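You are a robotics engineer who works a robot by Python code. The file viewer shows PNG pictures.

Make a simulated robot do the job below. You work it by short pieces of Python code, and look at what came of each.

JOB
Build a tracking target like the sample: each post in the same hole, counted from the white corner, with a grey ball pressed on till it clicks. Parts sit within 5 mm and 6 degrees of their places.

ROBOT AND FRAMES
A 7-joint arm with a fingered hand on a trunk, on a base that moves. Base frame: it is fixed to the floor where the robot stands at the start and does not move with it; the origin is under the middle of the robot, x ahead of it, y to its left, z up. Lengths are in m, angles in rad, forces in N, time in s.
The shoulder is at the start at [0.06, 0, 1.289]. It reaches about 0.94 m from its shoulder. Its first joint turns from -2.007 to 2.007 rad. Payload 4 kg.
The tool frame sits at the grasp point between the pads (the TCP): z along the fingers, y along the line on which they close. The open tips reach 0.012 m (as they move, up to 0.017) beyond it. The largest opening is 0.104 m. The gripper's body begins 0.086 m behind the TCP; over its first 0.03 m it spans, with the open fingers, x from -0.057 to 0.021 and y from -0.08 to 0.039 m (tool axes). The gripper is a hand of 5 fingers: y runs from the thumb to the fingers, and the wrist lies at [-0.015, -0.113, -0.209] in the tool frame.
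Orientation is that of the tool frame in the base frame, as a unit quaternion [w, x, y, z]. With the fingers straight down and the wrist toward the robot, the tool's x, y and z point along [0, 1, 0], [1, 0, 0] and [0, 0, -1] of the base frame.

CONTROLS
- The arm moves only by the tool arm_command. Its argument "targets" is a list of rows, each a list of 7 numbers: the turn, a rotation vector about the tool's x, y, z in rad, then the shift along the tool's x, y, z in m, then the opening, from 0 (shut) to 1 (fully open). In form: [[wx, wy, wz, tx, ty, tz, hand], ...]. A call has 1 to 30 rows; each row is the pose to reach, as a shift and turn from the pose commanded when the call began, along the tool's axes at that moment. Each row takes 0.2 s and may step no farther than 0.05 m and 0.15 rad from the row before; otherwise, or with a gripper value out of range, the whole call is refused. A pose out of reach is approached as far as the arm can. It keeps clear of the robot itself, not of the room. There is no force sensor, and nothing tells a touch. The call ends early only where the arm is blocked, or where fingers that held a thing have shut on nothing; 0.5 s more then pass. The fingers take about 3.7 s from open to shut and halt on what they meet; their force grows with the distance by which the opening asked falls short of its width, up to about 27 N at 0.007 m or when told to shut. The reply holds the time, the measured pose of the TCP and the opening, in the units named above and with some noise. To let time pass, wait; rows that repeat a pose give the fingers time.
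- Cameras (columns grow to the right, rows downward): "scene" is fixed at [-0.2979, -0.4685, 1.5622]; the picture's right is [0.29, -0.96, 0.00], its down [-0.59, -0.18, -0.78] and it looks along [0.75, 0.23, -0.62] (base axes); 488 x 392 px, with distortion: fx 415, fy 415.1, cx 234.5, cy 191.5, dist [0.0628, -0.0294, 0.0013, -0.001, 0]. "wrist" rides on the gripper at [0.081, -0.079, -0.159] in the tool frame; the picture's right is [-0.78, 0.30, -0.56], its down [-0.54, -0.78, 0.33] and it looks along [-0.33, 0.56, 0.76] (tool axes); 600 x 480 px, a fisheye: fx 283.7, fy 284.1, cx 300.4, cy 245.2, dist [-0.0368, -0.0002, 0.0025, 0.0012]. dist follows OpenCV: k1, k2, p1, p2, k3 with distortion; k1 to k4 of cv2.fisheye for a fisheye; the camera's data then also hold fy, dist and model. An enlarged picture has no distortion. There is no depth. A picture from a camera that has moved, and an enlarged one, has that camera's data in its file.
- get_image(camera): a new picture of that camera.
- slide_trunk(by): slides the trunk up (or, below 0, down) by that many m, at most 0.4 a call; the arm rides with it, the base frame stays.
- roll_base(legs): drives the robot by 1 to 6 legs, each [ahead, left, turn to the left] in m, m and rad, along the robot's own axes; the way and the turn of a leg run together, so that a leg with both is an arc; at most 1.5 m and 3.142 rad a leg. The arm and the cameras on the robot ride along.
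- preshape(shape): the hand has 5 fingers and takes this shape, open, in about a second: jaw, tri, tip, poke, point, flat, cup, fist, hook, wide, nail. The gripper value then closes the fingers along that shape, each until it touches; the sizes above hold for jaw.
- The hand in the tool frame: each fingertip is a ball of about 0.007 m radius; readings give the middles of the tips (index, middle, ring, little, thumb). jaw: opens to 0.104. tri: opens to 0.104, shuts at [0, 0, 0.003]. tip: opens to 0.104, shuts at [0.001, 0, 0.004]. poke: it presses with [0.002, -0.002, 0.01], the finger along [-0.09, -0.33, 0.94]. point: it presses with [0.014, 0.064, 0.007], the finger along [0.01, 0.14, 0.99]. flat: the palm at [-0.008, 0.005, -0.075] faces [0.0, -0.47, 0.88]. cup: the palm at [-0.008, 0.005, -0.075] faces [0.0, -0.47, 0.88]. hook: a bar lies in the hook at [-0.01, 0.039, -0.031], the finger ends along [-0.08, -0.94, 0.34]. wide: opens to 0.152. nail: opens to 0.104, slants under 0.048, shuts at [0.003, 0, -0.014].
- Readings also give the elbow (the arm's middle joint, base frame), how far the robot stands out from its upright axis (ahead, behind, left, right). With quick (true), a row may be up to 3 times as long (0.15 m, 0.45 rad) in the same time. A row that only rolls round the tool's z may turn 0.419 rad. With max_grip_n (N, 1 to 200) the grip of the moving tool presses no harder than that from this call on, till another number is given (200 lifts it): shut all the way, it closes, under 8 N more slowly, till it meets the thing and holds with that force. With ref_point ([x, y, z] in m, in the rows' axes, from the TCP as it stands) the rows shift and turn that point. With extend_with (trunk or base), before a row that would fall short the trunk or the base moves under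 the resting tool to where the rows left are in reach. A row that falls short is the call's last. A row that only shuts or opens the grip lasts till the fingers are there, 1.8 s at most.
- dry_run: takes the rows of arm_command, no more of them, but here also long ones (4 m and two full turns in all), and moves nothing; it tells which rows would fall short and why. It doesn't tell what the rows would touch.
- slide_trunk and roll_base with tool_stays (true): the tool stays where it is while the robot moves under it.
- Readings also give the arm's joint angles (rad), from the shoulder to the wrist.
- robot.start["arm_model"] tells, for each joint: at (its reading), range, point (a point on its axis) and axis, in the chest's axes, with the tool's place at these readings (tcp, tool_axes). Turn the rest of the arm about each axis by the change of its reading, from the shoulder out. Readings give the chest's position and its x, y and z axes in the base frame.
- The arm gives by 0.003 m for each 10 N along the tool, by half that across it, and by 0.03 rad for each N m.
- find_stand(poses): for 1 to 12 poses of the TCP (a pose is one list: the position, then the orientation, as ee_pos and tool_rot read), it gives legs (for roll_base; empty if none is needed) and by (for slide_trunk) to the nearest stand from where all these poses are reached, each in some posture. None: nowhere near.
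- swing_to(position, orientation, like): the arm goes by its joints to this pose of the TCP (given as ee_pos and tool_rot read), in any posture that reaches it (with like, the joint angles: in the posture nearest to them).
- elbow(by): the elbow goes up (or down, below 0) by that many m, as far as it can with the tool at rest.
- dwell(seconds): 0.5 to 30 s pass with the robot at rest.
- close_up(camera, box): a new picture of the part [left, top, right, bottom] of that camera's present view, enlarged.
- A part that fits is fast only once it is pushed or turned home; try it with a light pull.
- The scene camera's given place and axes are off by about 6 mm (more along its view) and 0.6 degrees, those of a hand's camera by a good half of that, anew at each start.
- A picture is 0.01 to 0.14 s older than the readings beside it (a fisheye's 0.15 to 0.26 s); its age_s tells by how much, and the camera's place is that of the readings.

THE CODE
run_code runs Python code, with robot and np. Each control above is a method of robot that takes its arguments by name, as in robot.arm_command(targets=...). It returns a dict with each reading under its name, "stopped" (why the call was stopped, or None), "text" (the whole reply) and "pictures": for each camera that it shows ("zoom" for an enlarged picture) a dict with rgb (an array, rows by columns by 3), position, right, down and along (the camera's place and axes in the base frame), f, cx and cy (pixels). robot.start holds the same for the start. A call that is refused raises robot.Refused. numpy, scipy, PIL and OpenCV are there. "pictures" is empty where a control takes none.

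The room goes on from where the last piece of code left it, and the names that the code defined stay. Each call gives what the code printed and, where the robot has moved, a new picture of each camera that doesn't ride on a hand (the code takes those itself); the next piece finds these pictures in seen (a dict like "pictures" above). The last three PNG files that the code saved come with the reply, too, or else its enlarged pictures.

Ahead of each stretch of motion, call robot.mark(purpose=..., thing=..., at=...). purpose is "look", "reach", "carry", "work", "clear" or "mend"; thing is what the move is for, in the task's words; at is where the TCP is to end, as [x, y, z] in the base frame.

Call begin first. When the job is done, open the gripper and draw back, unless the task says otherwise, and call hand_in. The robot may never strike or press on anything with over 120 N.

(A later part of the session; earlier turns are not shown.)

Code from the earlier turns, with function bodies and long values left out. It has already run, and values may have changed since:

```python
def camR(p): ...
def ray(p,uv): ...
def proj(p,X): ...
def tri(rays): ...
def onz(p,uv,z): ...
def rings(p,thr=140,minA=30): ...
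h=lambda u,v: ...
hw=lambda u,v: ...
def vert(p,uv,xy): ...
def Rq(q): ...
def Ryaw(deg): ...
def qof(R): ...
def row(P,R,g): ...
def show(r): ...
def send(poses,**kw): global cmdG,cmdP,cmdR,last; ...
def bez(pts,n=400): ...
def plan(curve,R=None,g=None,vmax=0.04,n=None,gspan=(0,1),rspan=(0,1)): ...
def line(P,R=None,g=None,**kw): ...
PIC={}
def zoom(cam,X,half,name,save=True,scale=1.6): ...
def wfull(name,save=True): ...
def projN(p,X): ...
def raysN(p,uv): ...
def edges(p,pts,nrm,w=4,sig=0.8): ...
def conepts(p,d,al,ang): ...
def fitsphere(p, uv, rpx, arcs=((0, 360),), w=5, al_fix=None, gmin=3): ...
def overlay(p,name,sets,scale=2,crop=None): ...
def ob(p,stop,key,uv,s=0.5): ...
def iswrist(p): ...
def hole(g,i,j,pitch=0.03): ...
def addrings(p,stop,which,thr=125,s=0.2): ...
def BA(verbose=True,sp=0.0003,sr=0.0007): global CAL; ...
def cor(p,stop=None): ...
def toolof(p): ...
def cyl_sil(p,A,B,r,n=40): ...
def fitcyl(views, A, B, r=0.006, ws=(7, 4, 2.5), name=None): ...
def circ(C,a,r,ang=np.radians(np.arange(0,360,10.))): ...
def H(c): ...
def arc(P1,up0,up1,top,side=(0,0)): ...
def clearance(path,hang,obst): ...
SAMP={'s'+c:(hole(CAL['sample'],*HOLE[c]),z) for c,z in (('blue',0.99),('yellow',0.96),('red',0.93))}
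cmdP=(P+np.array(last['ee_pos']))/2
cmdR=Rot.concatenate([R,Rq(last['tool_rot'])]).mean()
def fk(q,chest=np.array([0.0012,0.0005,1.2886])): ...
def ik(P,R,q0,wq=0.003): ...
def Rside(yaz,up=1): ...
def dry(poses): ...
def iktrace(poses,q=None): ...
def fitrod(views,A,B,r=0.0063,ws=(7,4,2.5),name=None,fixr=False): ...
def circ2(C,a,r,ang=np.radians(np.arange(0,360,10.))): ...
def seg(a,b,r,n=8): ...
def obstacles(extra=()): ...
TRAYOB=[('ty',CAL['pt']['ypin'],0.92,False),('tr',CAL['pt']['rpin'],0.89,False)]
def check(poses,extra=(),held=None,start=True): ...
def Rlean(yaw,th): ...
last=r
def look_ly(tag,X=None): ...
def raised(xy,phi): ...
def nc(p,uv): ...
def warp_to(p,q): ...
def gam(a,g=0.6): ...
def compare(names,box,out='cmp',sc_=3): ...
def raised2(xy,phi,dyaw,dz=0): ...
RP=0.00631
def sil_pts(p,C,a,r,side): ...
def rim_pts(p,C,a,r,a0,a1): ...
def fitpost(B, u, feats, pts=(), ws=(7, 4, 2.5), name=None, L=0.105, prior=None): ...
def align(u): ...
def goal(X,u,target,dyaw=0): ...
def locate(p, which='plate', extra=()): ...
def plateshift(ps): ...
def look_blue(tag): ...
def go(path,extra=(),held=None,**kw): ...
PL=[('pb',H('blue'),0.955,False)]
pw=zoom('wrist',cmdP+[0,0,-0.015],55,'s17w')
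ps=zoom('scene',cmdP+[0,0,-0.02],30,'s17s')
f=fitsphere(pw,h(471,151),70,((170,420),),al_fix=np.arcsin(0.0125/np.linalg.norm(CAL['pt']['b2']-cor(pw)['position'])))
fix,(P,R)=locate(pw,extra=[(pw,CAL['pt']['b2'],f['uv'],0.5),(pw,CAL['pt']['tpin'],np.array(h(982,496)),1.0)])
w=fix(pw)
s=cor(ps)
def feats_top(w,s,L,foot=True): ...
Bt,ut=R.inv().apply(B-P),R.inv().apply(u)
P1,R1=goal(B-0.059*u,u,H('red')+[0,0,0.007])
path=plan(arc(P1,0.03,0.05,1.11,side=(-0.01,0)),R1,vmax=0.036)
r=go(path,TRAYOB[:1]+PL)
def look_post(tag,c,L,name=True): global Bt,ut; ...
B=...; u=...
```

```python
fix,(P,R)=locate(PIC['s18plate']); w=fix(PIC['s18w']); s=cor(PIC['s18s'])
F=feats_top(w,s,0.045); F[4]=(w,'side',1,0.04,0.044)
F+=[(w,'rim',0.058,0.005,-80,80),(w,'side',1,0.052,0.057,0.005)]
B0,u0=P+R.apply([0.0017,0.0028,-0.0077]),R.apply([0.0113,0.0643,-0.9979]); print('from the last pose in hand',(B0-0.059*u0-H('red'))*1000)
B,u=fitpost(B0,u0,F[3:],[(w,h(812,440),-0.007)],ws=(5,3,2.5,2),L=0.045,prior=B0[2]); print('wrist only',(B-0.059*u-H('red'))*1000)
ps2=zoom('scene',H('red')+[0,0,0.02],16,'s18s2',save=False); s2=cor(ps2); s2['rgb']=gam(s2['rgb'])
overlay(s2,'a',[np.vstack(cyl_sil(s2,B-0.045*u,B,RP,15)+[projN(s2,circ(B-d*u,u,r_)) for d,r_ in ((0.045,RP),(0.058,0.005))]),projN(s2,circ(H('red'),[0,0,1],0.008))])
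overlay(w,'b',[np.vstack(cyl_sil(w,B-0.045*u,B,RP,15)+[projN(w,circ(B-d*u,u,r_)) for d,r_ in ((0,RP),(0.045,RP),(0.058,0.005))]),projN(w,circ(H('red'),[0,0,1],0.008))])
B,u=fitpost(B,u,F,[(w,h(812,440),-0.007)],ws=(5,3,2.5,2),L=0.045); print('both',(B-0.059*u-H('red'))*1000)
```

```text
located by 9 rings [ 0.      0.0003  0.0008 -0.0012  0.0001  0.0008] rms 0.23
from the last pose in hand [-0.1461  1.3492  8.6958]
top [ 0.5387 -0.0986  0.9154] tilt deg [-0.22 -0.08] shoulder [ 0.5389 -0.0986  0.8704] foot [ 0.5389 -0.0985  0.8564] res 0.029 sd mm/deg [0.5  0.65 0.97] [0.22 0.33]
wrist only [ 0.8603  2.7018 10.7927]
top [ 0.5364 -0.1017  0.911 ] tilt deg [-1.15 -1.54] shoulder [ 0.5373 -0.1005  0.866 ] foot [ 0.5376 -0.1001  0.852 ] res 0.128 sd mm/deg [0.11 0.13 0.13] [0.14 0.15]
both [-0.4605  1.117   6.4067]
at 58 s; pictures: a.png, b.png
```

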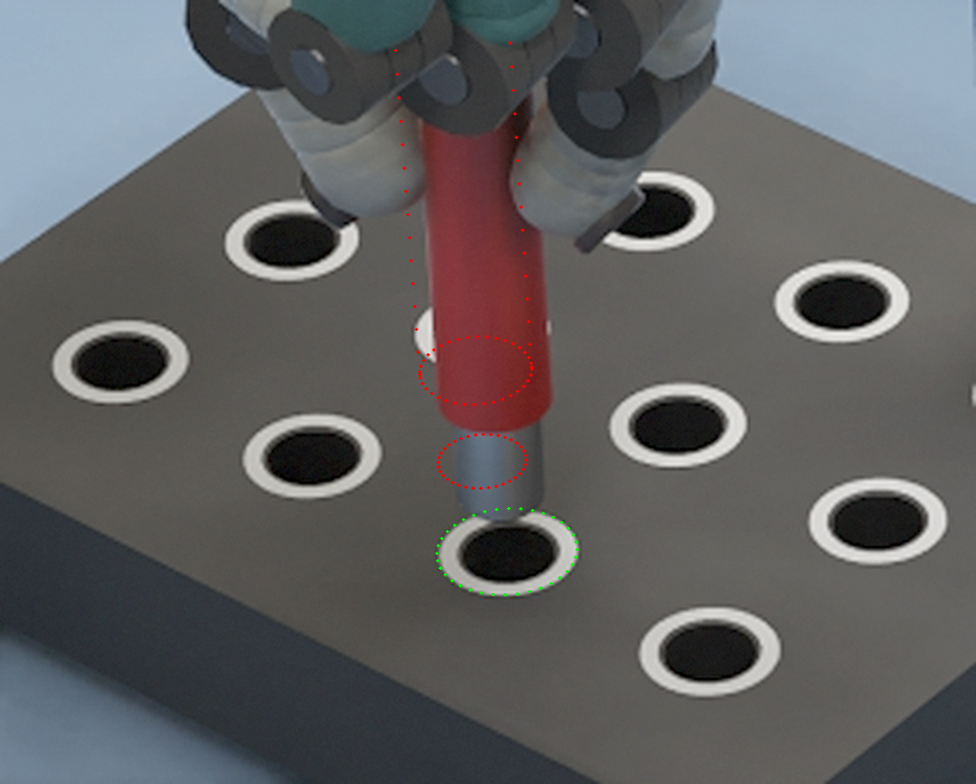

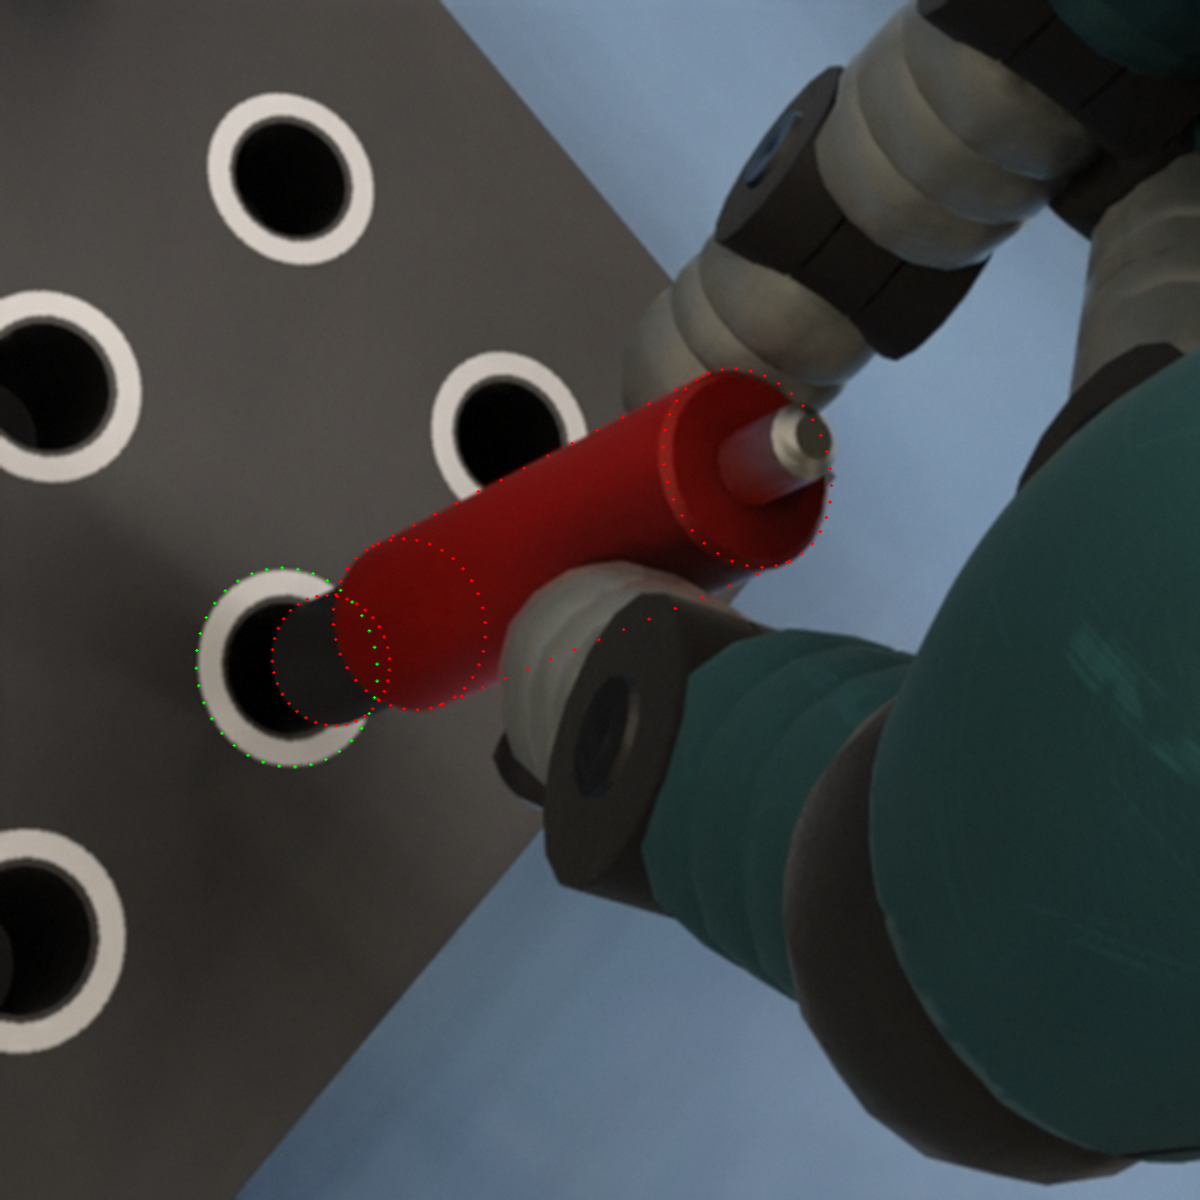

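```python
Bt,ut=np.array([0.0015,0.0029,-0.0074]),np.array([0.0113,0.0643,-0.9979])
def feats_top(w,s,L):
    return [(s,'side',1,0.025,L-0.002),(s,'side',-1,0.025,L-0.002),(s,'rim',L,RP,-70,70),(w,'side',-1,0.008,L-0.002),(w,'side',1,0.04,L-0.001),(w,'rim',L,RP,-70,70),(w,'rim',0.0006,RP,215,265),(w,'rim',0.0006,RP,95,145)]
P0=cmdP.copy(); c=np.array([0.0004,-0.0009,0])
robot.mark(purpose='work',thing='red post',at=(P0+c-[0,0,0.0235]).tolist())
r=send([(P0+c-[0,0,d],cmdR,0) for d in (0.002,0.005,0.0075,0.0095,0.012,0.015,0.0185,0.0215,0.0235)])
B,u=look_post('s19','red',0.045)
```

```text
t 59.6 stopped None pos [0.5369, -0.0993, 0.8817] cmd [ 0.5372 -0.0982  0.8811] rot err(deg,base) [ 0.19 -0.12  0.3 ] w 0.0082
  tips [[0.0001, 0.0128, 0.004], [-0.0081, -0.0023, -0.0567], [-0.0249, -0.0048, -0.0639], [-0.0369, -0.0062, -0.069], [0.0007, -0.0099, 0.0028]]
  joints [0.075, 1.22, 0.169, 1.571, 1.801, -0.897, -0.45] chest [0.0027, 0.0004, 1.2869]
located by 9 rings [-0.001   0.0007  0.0027 -0.0008  0.0015 -0.0009] rms 0.23
plate shift mm [-0.02 -0.    0.  ] 6
top [ 0.5367 -0.103   0.8905] tilt deg [-1.33 -1.59] shoulder [ 0.5377 -0.1017  0.8455] foot [ 0.538  -0.1013  0.8315] res 0.112 sd mm/deg [0.13 0.15 0.17] [0.24 0.25]
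in tool [ 0.0005  0.0041 -0.0055] [-0.0076  0.0872 -0.9962] foot-hole mm [ -0.0159  -0.1107 -14.1392] tool-cmd [-0.0011 -0.0011  0.0036]
at 60 s; pictures: scene, s190.png, s191.png
```

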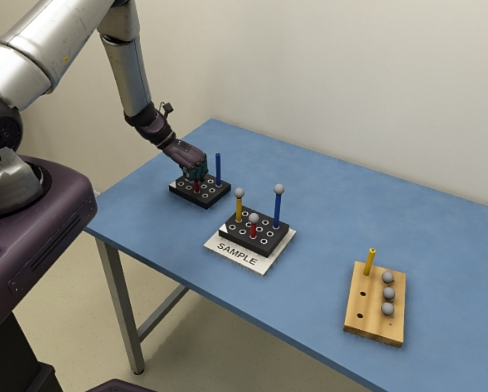

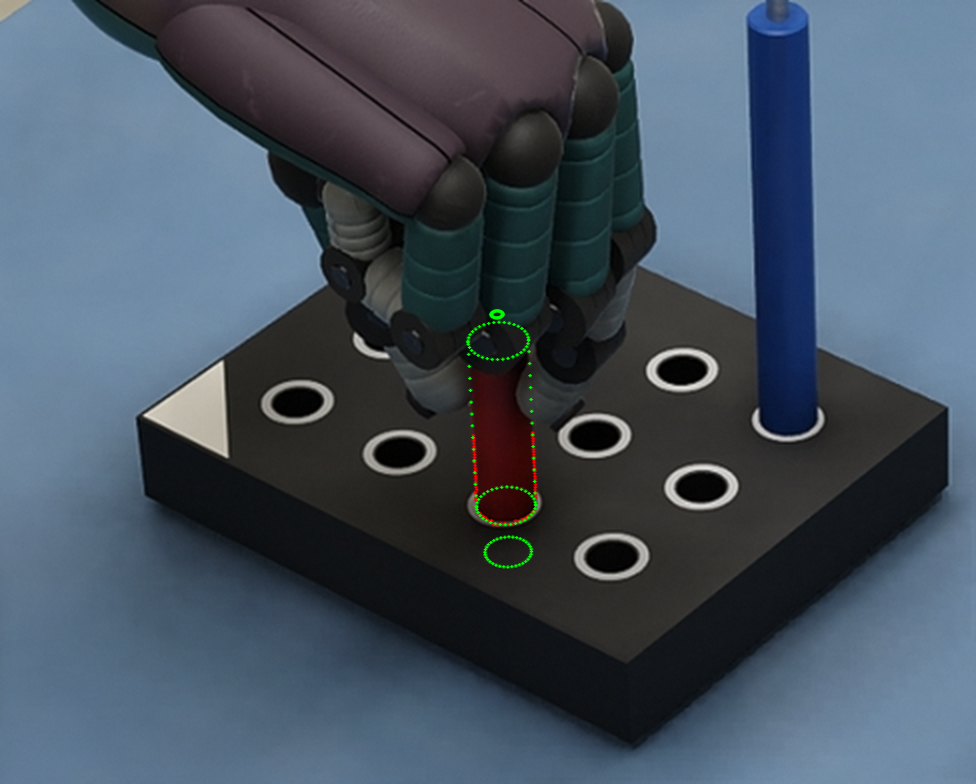

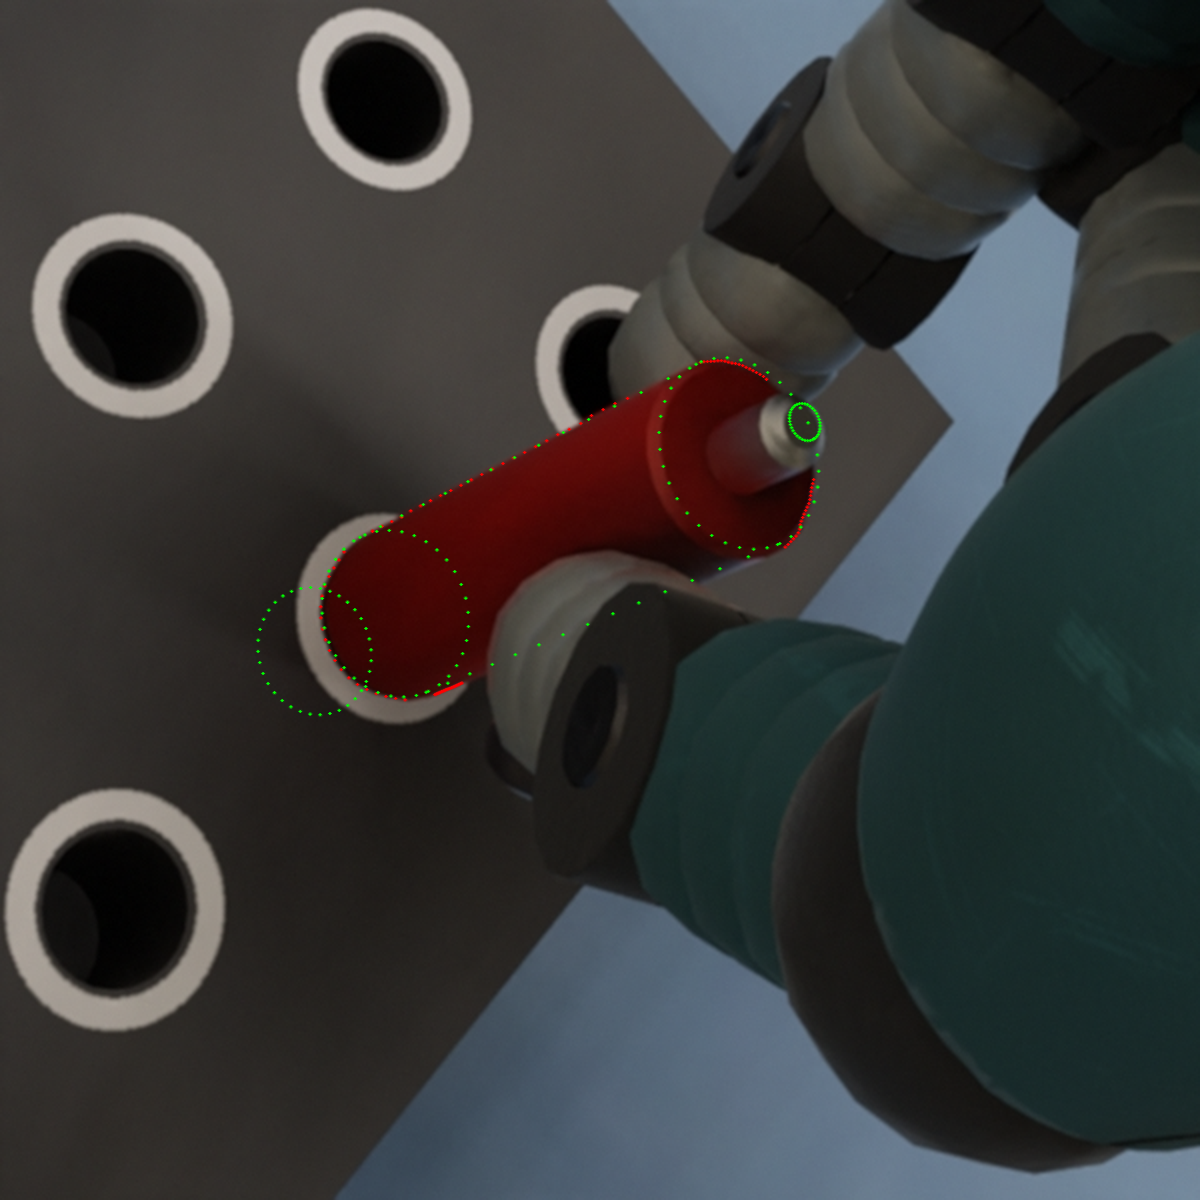

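```python
robot.mark(purpose='clear',thing='red post',at=cmdP.tolist())
r=send([(cmdP,cmdR,0.28)])
PL=[('pb',H('blue'),0.955,False),('pr',H('red'),0.895,False)]
Py=CAL['pt']['ypin']; P1=np.array([Py[0],Py[1]+0.001,0.94])
path=plan(arc(P1,0.05,0.02,1.07,side=(-0.01,0)),Ryaw(-88),vmax=0.044)
clearance(path,0.012,{**SAMP,'b':(H('blue'),0.958)})
robot.mark(purpose='reach',thing='yellow post',at=[P1[0],P1[1],0.91])
r=go(path,TRAYOB[:1]+PL)
pw=zoom('wrist',[0.37,-0.58,0.885],85,'s20w'); ps=zoom('scene',[0.378,-0.57,0.915],33,'s20s'); zoom('scene',[0.56,-0.11,0.885],33,'s20p')
P,R=toolof(pw); print(P,P-cmdP)
for n,p in (('s20w',pw),('s20s',ps)):
    q=cor(p); overlay(q,n,[projN(q,P+R.apply(np.array(last['fingertips']))),projN(q,np.array([CAL['pt'][k] for k in ('ypin','b1','b2','b3','c1','c4')]))])
```

```text
t 61.0 stopped None pos [0.5344, -0.099, 0.8809] cmd [ 0.5372 -0.0982  0.8811] rot err(deg,base) [ 0.19 -0.01  0.3 ] w 0.0288
  tips [[0.0008, 0.0224, 0.0034], [-0.0093, -0.0043, -0.048], [-0.0247, -0.0059, -0.056], [-0.0354, -0.0079, -0.0637], [0.0001, -0.023, 0.0033]]
  joints [0.075, 1.223, 0.168, 1.569, 1.801, -0.895, -0.449] chest [0.0028, 0.0003, 1.2868]
  clear sblue 0.052;  clear syellow 0.084;  clear sred 0.127;  clear b 0.065; rows 21 max step 0.042 zmax 1.054
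  near: {'plate': (0.038, 0, [0.0, -0.03, -0.015]), 'ty': (0.029, 20, [0.0, -0.03, -0.015]), 'pb': (0.021, 0, [0.008, 0.048, -0.035]), 'pr': (0.007, 0, [-0.012, 0.012, -0.03])}
t 66.4 stopped None pos [0.3783, -0.5696, 0.9401] cmd [ 0.3786 -0.5678  0.94  ] rot err(deg,base) [-0.12  0.23 -0.05] w 0.0288
  tips [[0.0008, 0.0224, 0.0034], [-0.0086, -0.0034, -0.0474], [-0.0247, -0.0059, -0.056], [-0.0359, -0.0081, -0.0621], [0.0001, -0.023, 0.0033]]
  joints [1.011, 1.176, 0.035, 1.286, 1.836, -0.358, -1.428] chest [0.0006, -0.0015, 1.2884]
[ 0.379  -0.5699  0.9412] [ 0.0004 -0.0022  0.0012]
at 66 s; pictures: scene, s20p.png, s20w.png, s20s.png
```

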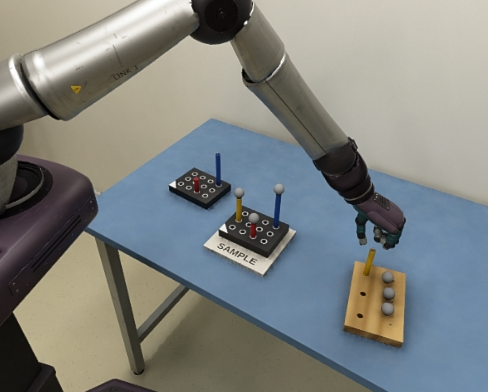

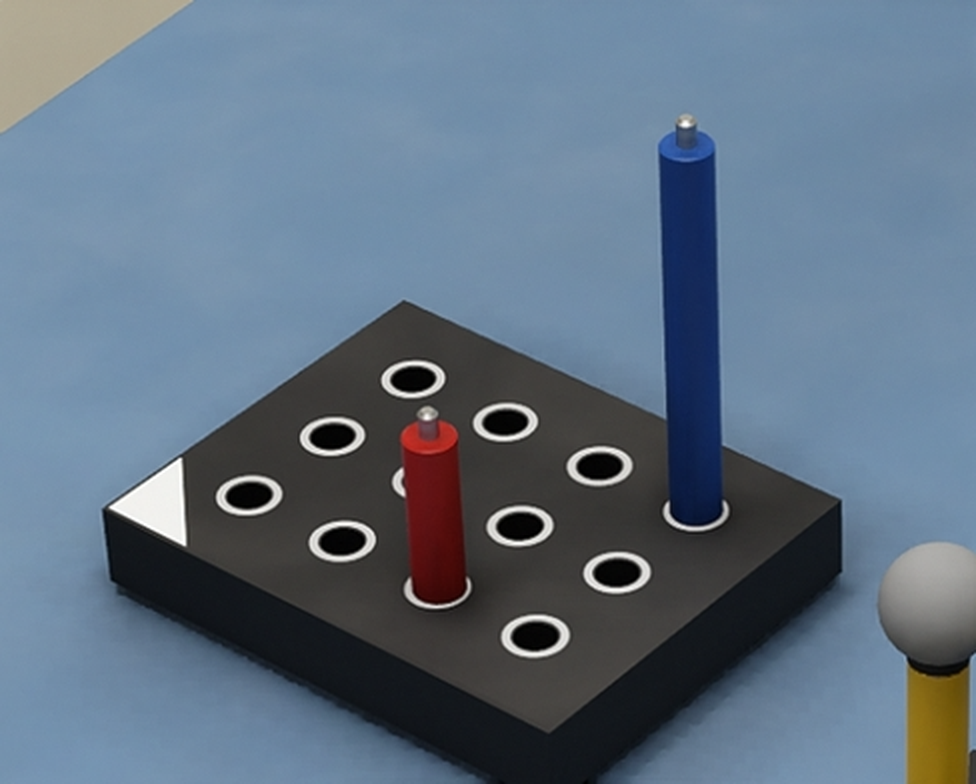

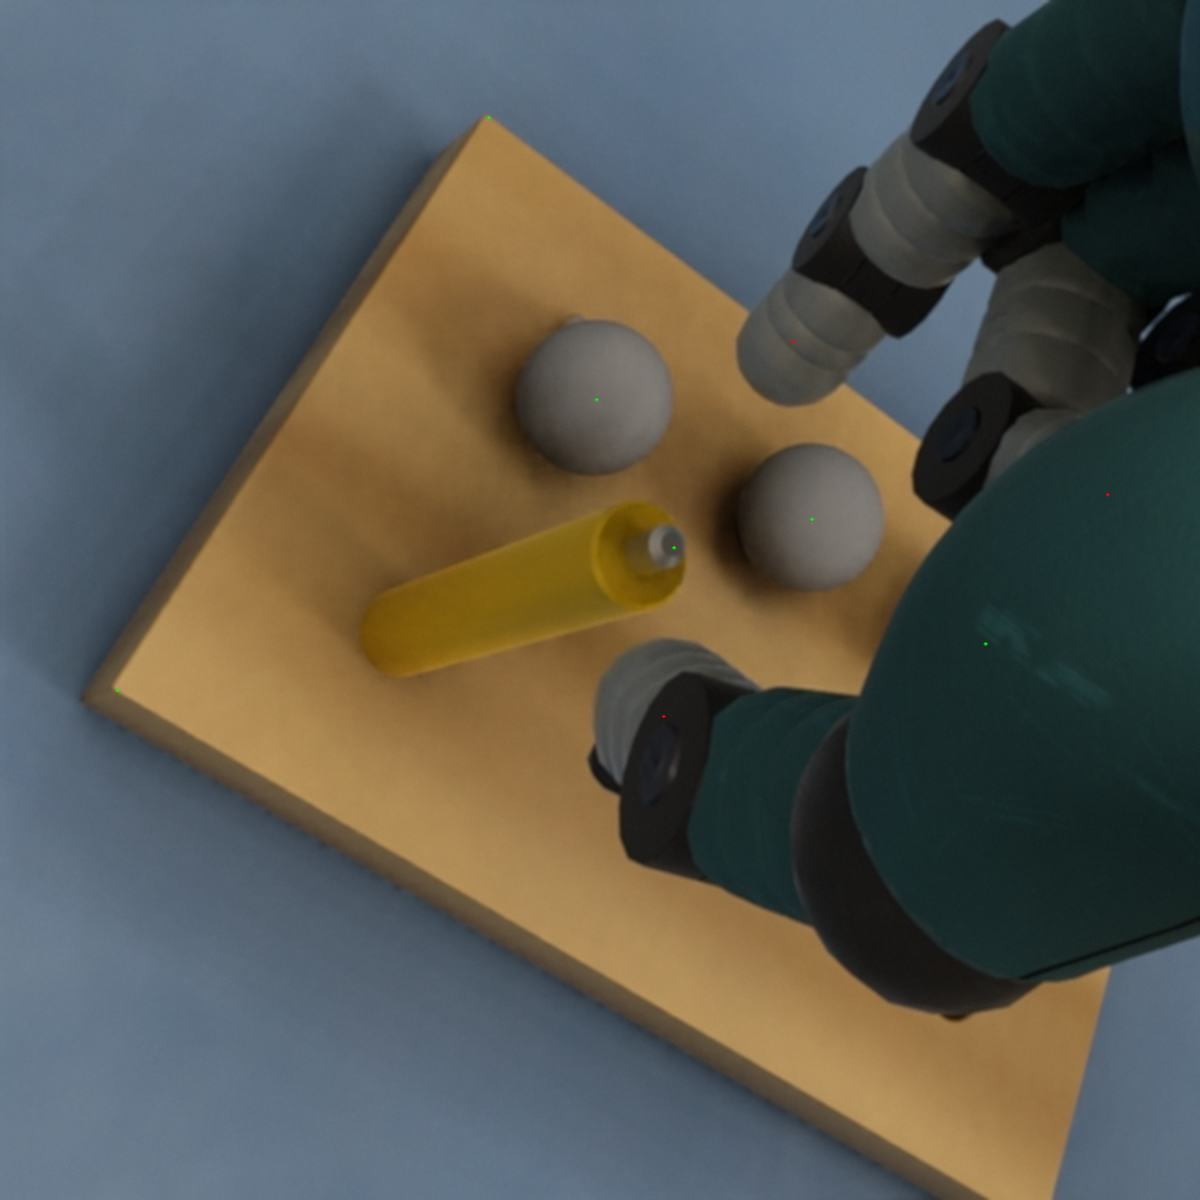

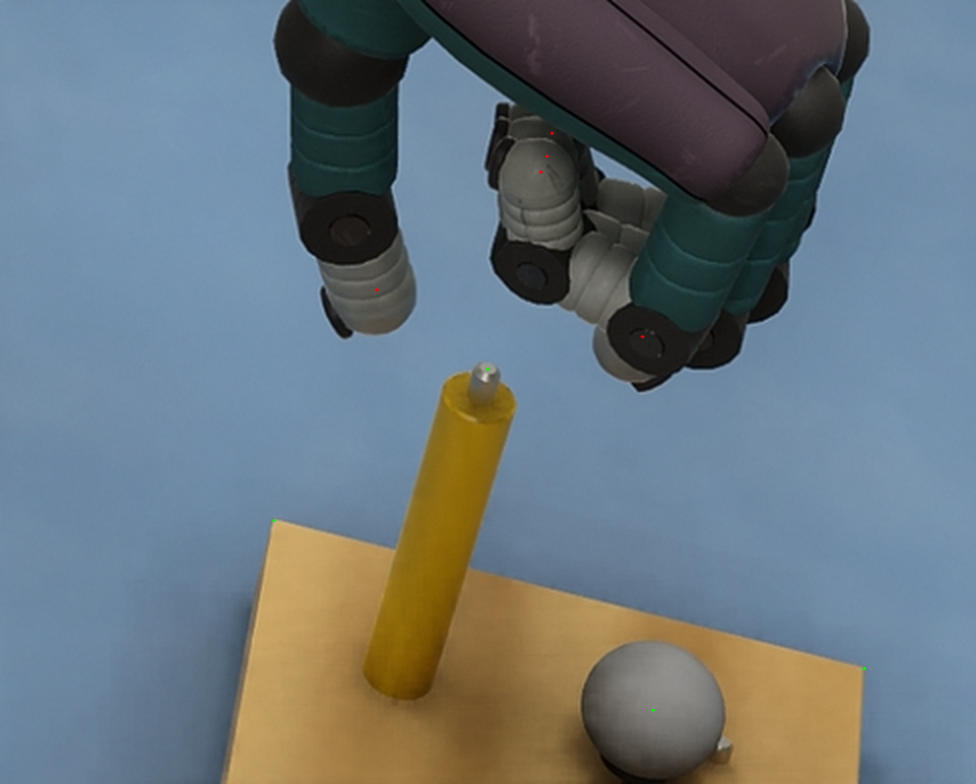

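```python
def ballpx(p,k,uv,arcs=((170,420),)):
    q=cor(p); D=np.linalg.norm(CAL['pt'][k]-q['position']); return fitsphere(p,uv,0.0125*p['f']/D,arcs,al_fix=np.arcsin(0.0125/D))['uv']
ex=[(pw,CAL['pt'][k],np.array(h(*uv)),0.5) for k,uv in dict(ypin=(672,545),c1=(487,115),c4=(113,688)).items()]+[(pw,CAL['pt'][k],ballpx(pw,k,h(*uv)),0.4) for k,uv in dict(b1=(595,397),b2=(811,517)).items()]
fix,(P,R)=locate(pw,extra=ex); e=R.inv().apply(CAL['pt']['ypin']-P); print('pin in tool',e,P-cmdP)
d=R.apply([e[0]-0.0004,e[1]-0.0007,0]); P1=np.array([cmdP[0]+d[0],cmdP[1]+d[1],0.9092])
robot.mark(purpose='reach',thing='yellow post',at=P1.tolist())
r=send(line(P1,n=4)+[(P1,cmdR,0.0)],max_grip_n=5)
pw=zoom('wrist',cmdP+[0,0,-0.025],65,'s21w'); ps=zoom('scene',cmdP+[0,0,-0.02],30,'s21s')
```

```text
located by 0 rings [-0.0004 -0.0001 -0.0006 -0.0003  0.0004 -0.0004] rms 0.4
pin in tool [ 0.0002 -0.0013  0.0164] [-0.0001 -0.0023  0.0007]
t 69.1 stopped None pos [0.3772, -0.5667, 0.9114] cmd [ 0.3783 -0.5658  0.9092] rot err(deg,base) [-0.12  0.23 -0.05] w 0.0073
  tips [[0.0005, 0.0095, 0.004], [-0.0096, -0.003, -0.0535], [-0.0251, -0.0078, -0.0606], [-0.0358, -0.0075, -0.0668], [-0.0001, -0.0143, 0.0037]]
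  joints [0.981, 1.243, -0.009, 1.257, 1.785, -0.325, -1.337] chest [0.0006, -0.0016, 1.2884]
at 69 s; pictures: scene, s21w.png, s21s.png
```

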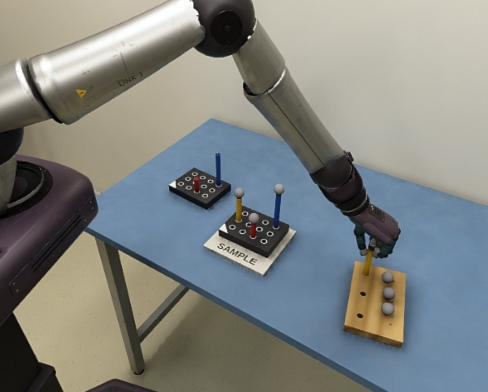

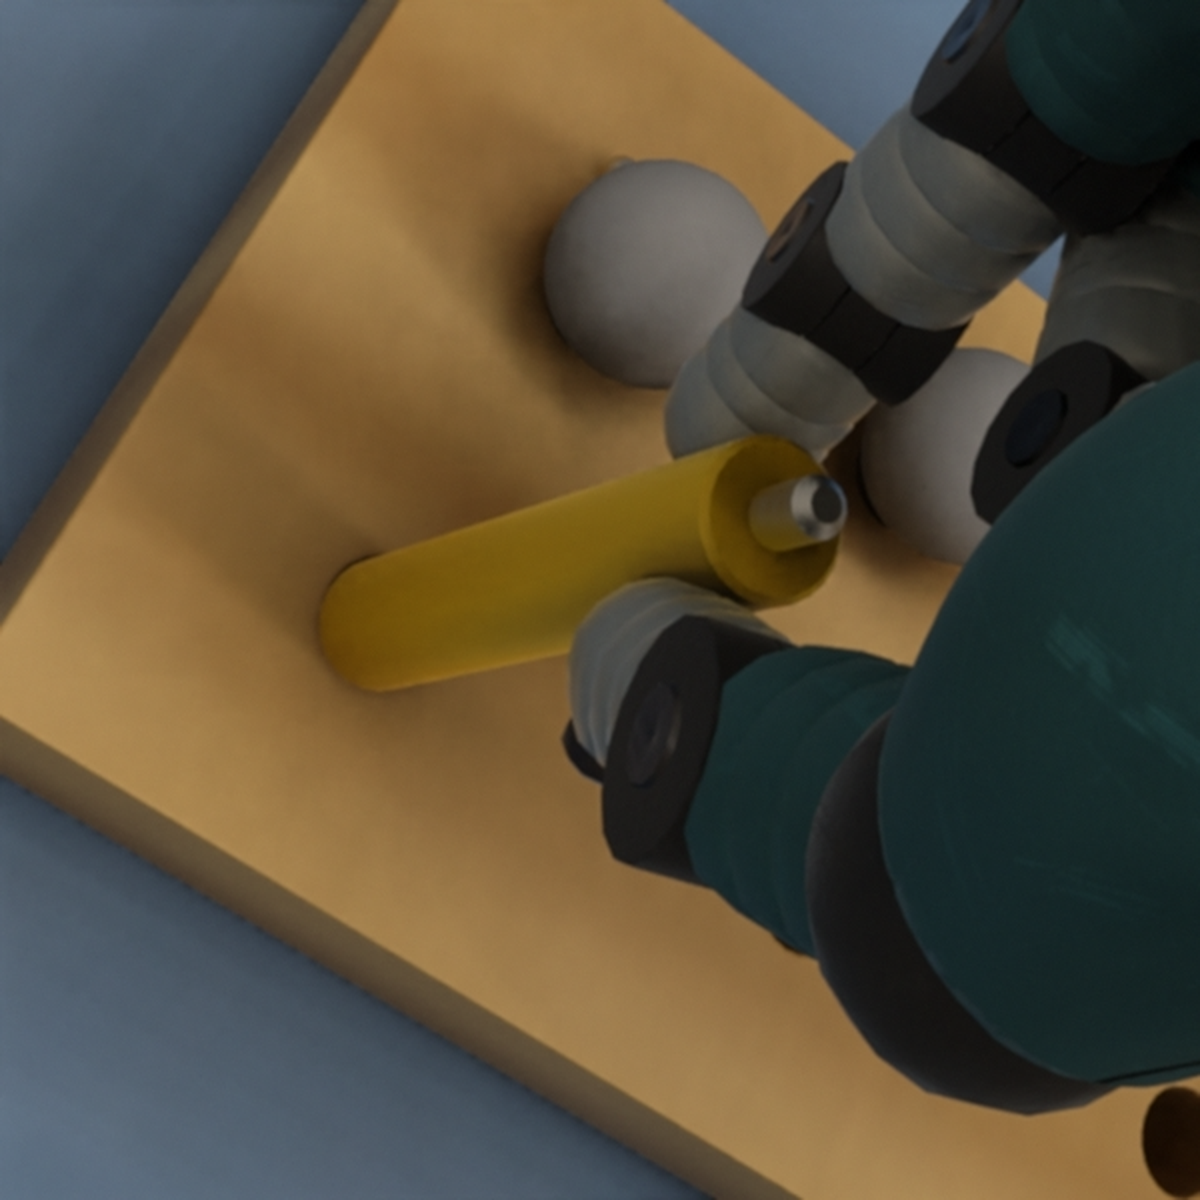

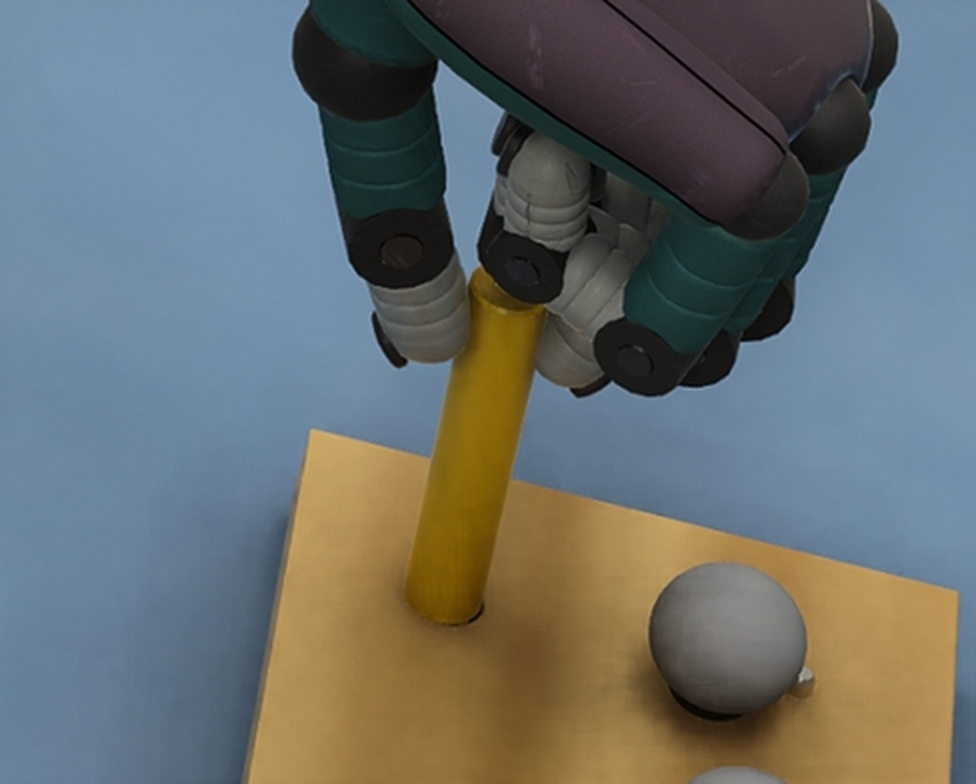

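```python
fix,(P,R)=locate(pw,extra=[(pw,CAL['pt']['b1'],ballpx(pw,'b1',h(658,273),((170,320),)),0.4)])
w=fix(pw); s=cor(ps)
B,u=fitpost(P+R.apply([0.0003,-0.0022,-0.0068]),[0,0.03,1],feats_top(w,s,0.075),[(w,h(827,504),-0.007)],ws=(10,6,4,2.5),L=0.075)
Bt,ut=R.inv().apply(B-P),R.inv().apply(u); print(Bt,ut,P-cmdP)
assert np.degrees(np.arccos(u[2]))<5
P1,R1=goal(B-0.089*u,u,H('yellow')+[0,0,0.007],18)
cv=arc(P1,0.05,0.04,1.135,side=(0.0,0)); cv=np.vstack([cv[0],cv[0]+[0,-0.0015,0.003],cv[0]+[0,-0.0015,0.02],cv[1:]])
path=plan(cv,R1,n=29,rspan=(0.08,0.92))
clearance(path,0.083,{**SAMP,'b':(H('blue'),0.958)})
robot.mark(purpose='carry',thing='yellow post',at=(P1-[0,0,0.021]).tolist())
r=go(path,PL)
if not r['stopped']: B,u=look_post('s22','yellow',0.075)
```

```text
located by 0 rings [-0.0004  0.0001  0.0001 -0.0004  0.0004 -0.0001] rms 0.04
top [ 0.3784 -0.565   0.9178] tilt deg [0.01 2.04] shoulder [ 0.3784 -0.5677  0.8428] foot [ 0.3784 -0.5682  0.8288] res 0.145 sd mm/deg [0.1  0.1  0.16] [0.16 0.1 ]
[ 0.0002 -0.001  -0.0062] [-0.0033 -0.0357 -0.9994] [-0.0001 -0.0003  0.0024]
  clear sblue 0.042;  clear syellow 0.09;  clear sred 0.128;  clear b 0.051; rows 29 max step 0.036 zmax 1.114
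  near: {'pb': (0.041, 28, [0.008, 0.048, -0.035]), 'pr': (0.044, 28, [-0.048, 0.025, -0.022])}
t 75.9 stopped None pos [0.5849, -0.0554, 0.9342] cmd [ 0.5863 -0.0551  0.933 ] rot err(deg,base) [-0.16 -0.19  0.03] w 0.0068
  tips [[0.0005, 0.0098, 0.0049], [-0.0095, -0.0023, -0.0569], [-0.0248, -0.0046, -0.0641], [-0.0365, -0.0063, -0.0702], [-0.0001, -0.0143, 0.0037]]
  joints [0.133, 1.1, 0.293, 1.578, 1.738, -0.836, -0.752] chest [0.0027, -0.0, 1.2887]
located by 4 rings [-0.0001 -0.0002 -0.0006 -0.0005  0.0007  0.0013] rms 0.26
plate shift mm [-0.28 -0.22  0.  ] 7
top [ 0.5846 -0.0543  0.9401] tilt deg [ 0.41 -1.21] shoulder [ 0.584  -0.0528  0.8652] foot [ 0.5839 -0.0525  0.8512] res 0.051 sd mm/deg [0.07 0.09 0.09] [0.1 0.1]
in tool [ 0.0006 -0.0012 -0.0063] [ 0.0041 -0.0108 -0.9999] foot-hole mm [-2.3718  2.2297  5.5289] tool-cmd [-0.0019 -0.0003  0.0007]
at 76 s; pictures: scene, s220.png, s221.png
```

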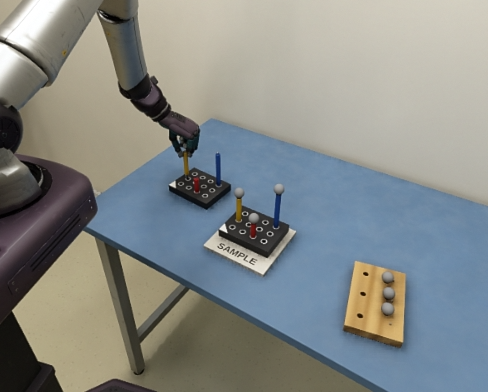

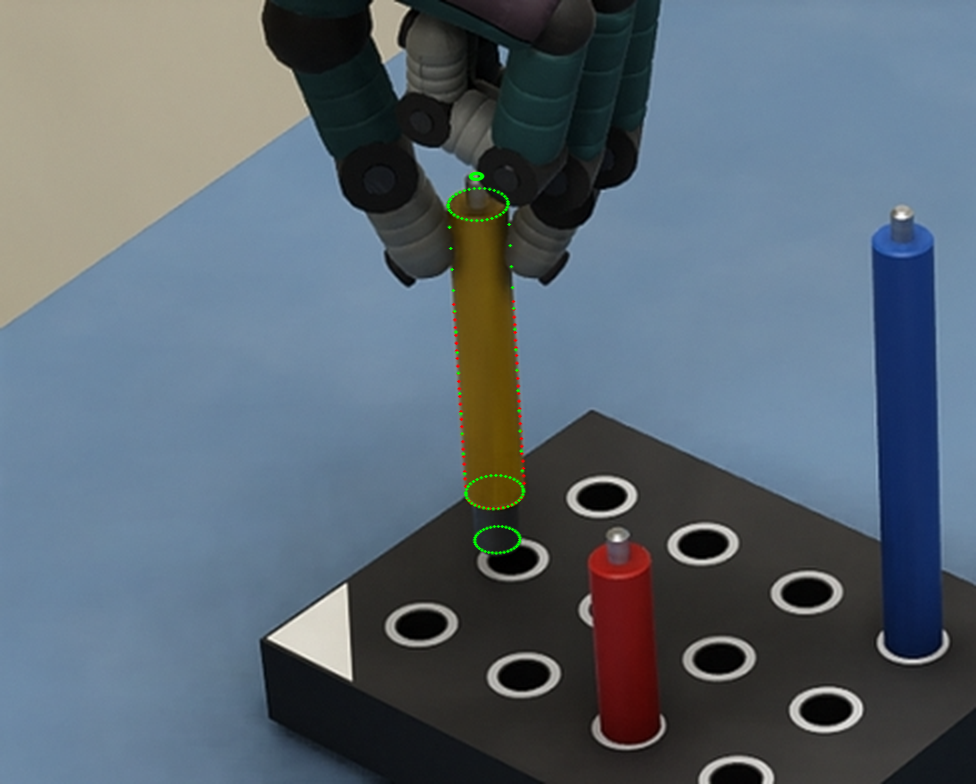

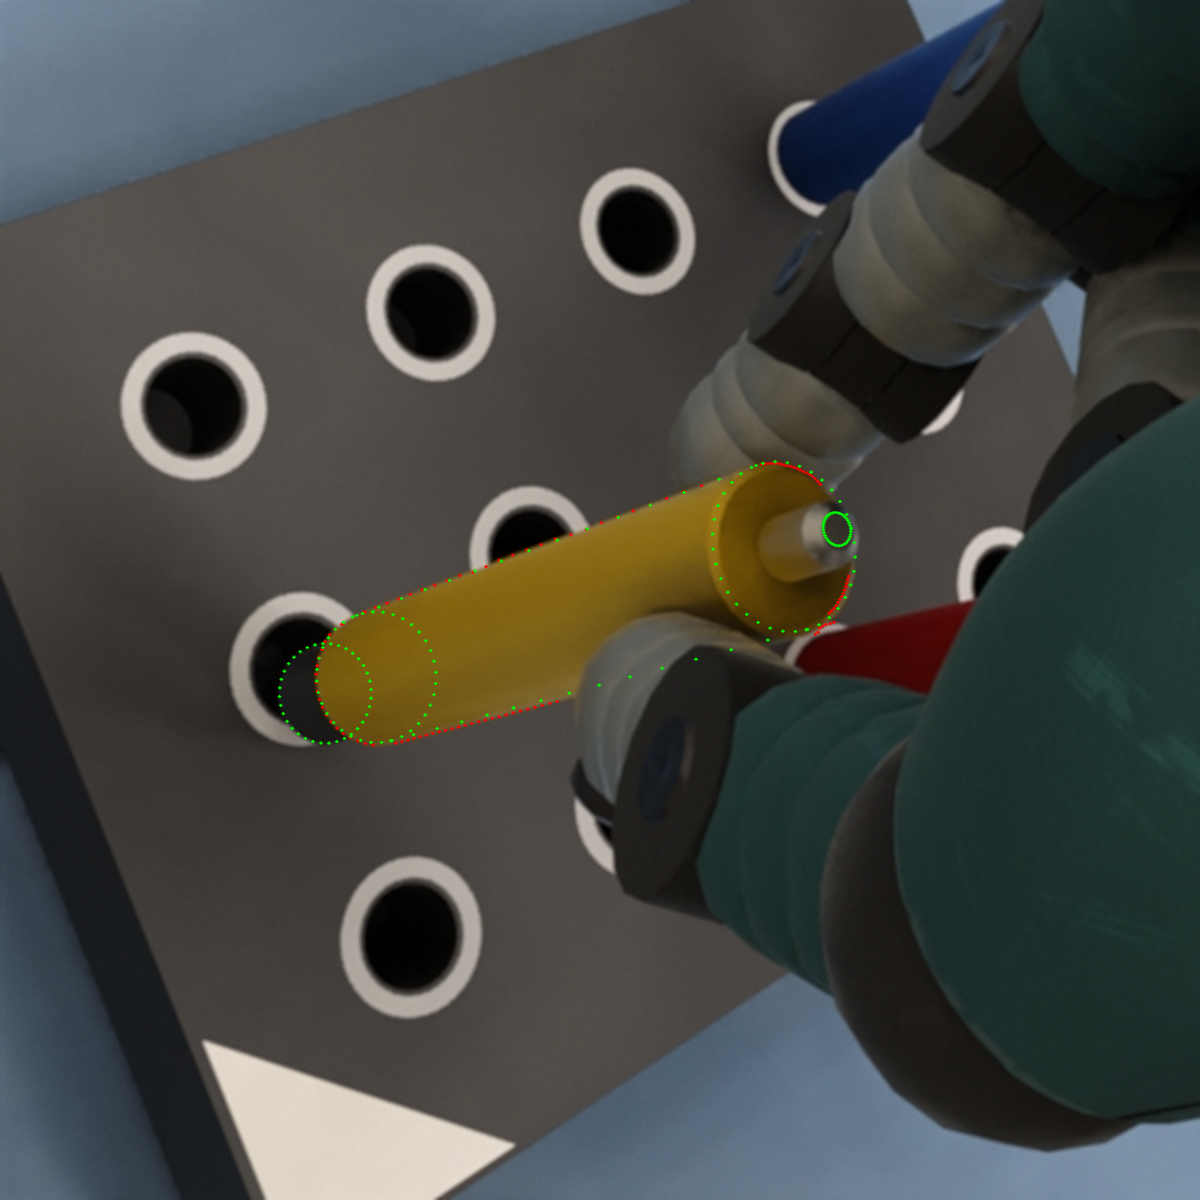

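```python
P1,R1=goal(B-0.089*u,u,H('yellow')+[0,0,0.0008])
robot.mark(purpose='carry',thing='yellow post',at=(P1-[0,0,0.015]).tolist())
r=send(line(P1,R1,n=3))
B,u=look_post('s23','yellow',0.075)
e=B-0.089*u-H('yellow')
if np.linalg.norm(e[:2])<0.0018:
    P0=cmdP.copy(); c=np.r_[-0.85*e[:2],0]; D=e[2]+0.0148
    robot.mark(purpose='work',thing='yellow post',at=(P0+c-[0,0,D]).tolist())
    r=send([(P0+c-[0,0,D*t],cmdR,0) for t in (0.04,0.12,0.25,0.43,0.62,0.8,0.94,1)])
    B,u=look_post('s24','yellow',0.075)
```

```text
t 76.9 stopped None pos [0.5858, -0.0567, 0.9285] cmd [ 0.5881 -0.0556  0.9284] rot err(deg,base) [-0.07  0.02  0.04] w 0.0068
  tips [[0.0005, 0.0098, 0.0049], [-0.0095, -0.0023, -0.0569], [-0.0248, -0.0046, -0.0641], [-0.0365, -0.0063, -0.0702], [-0.0001, -0.0143, 0.0037]]
  joints [0.119, 1.117, 0.281, 1.564, 1.726, -0.846, -0.737] chest [0.0028, 0.0001, 1.2887]
located by 4 rings [-0.0004 -0.0004  0.001  -0.0005  0.0013  0.0001] rms 0.29
plate shift mm [-0.28 -0.23  0.  ] 7
top [ 0.5863 -0.056   0.9358] tilt deg [ 0.59 -0.28] shoulder [ 0.5855 -0.0557  0.8608] foot [ 0.5854 -0.0556  0.8468] res 0.09 sd mm/deg [0.07 0.11 0.09] [0.1  0.12]
in tool [ 0.0006 -0.0011 -0.0061] [ 0.0066 -0.0077 -0.9999] foot-hole mm [-0.9256 -0.9086  1.2095] tool-cmd [-0.002  -0.0016  0.0014]
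t 78.6 stopped None pos [0.587, -0.055, 0.9126] cmd [ 0.5889 -0.0548  0.9123] rot err(deg,base) [-0.05 -0.1   0.04] w 0.0068
  tips [[0.0005, 0.0098, 0.0049], [-0.0095, -0.0023, -0.0569], [-0.0248, -0.0046, -0.0641], [-0.0365, -0.0063, -0.0702], [-0.0001, -0.0143, 0.0037]]
  joints [0.108, 1.157, 0.272, 1.543, 1.709, -0.84, -0.712] chest [0.0025, -0.0, 1.2887]
located by 3 rings [-0.0005  0.0001  0.0003 -0.0009  0.001   0.0004] rms 0.23
plate shift mm [-0.29 -0.25  0.  ] 7
top [ 0.5873 -0.0547  0.9188] tilt deg [ 0.53 -0.72] shoulder [ 0.5866 -0.0538  0.8438] foot [ 0.5865 -0.0536  0.8298] res 0.142 sd mm/deg [0.08 0.11 0.11] [0.11 0.13]
in tool [-0.0001 -0.0004 -0.0048] [ 0.0062  0.0014 -1.    ] foot-hole mm [  0.1964   1.0798 -15.858 ] tool-cmd [-0.0013 -0.0002  0.0016]
at 79 s; pictures: scene, s231.png, s240.png, s241.png
```

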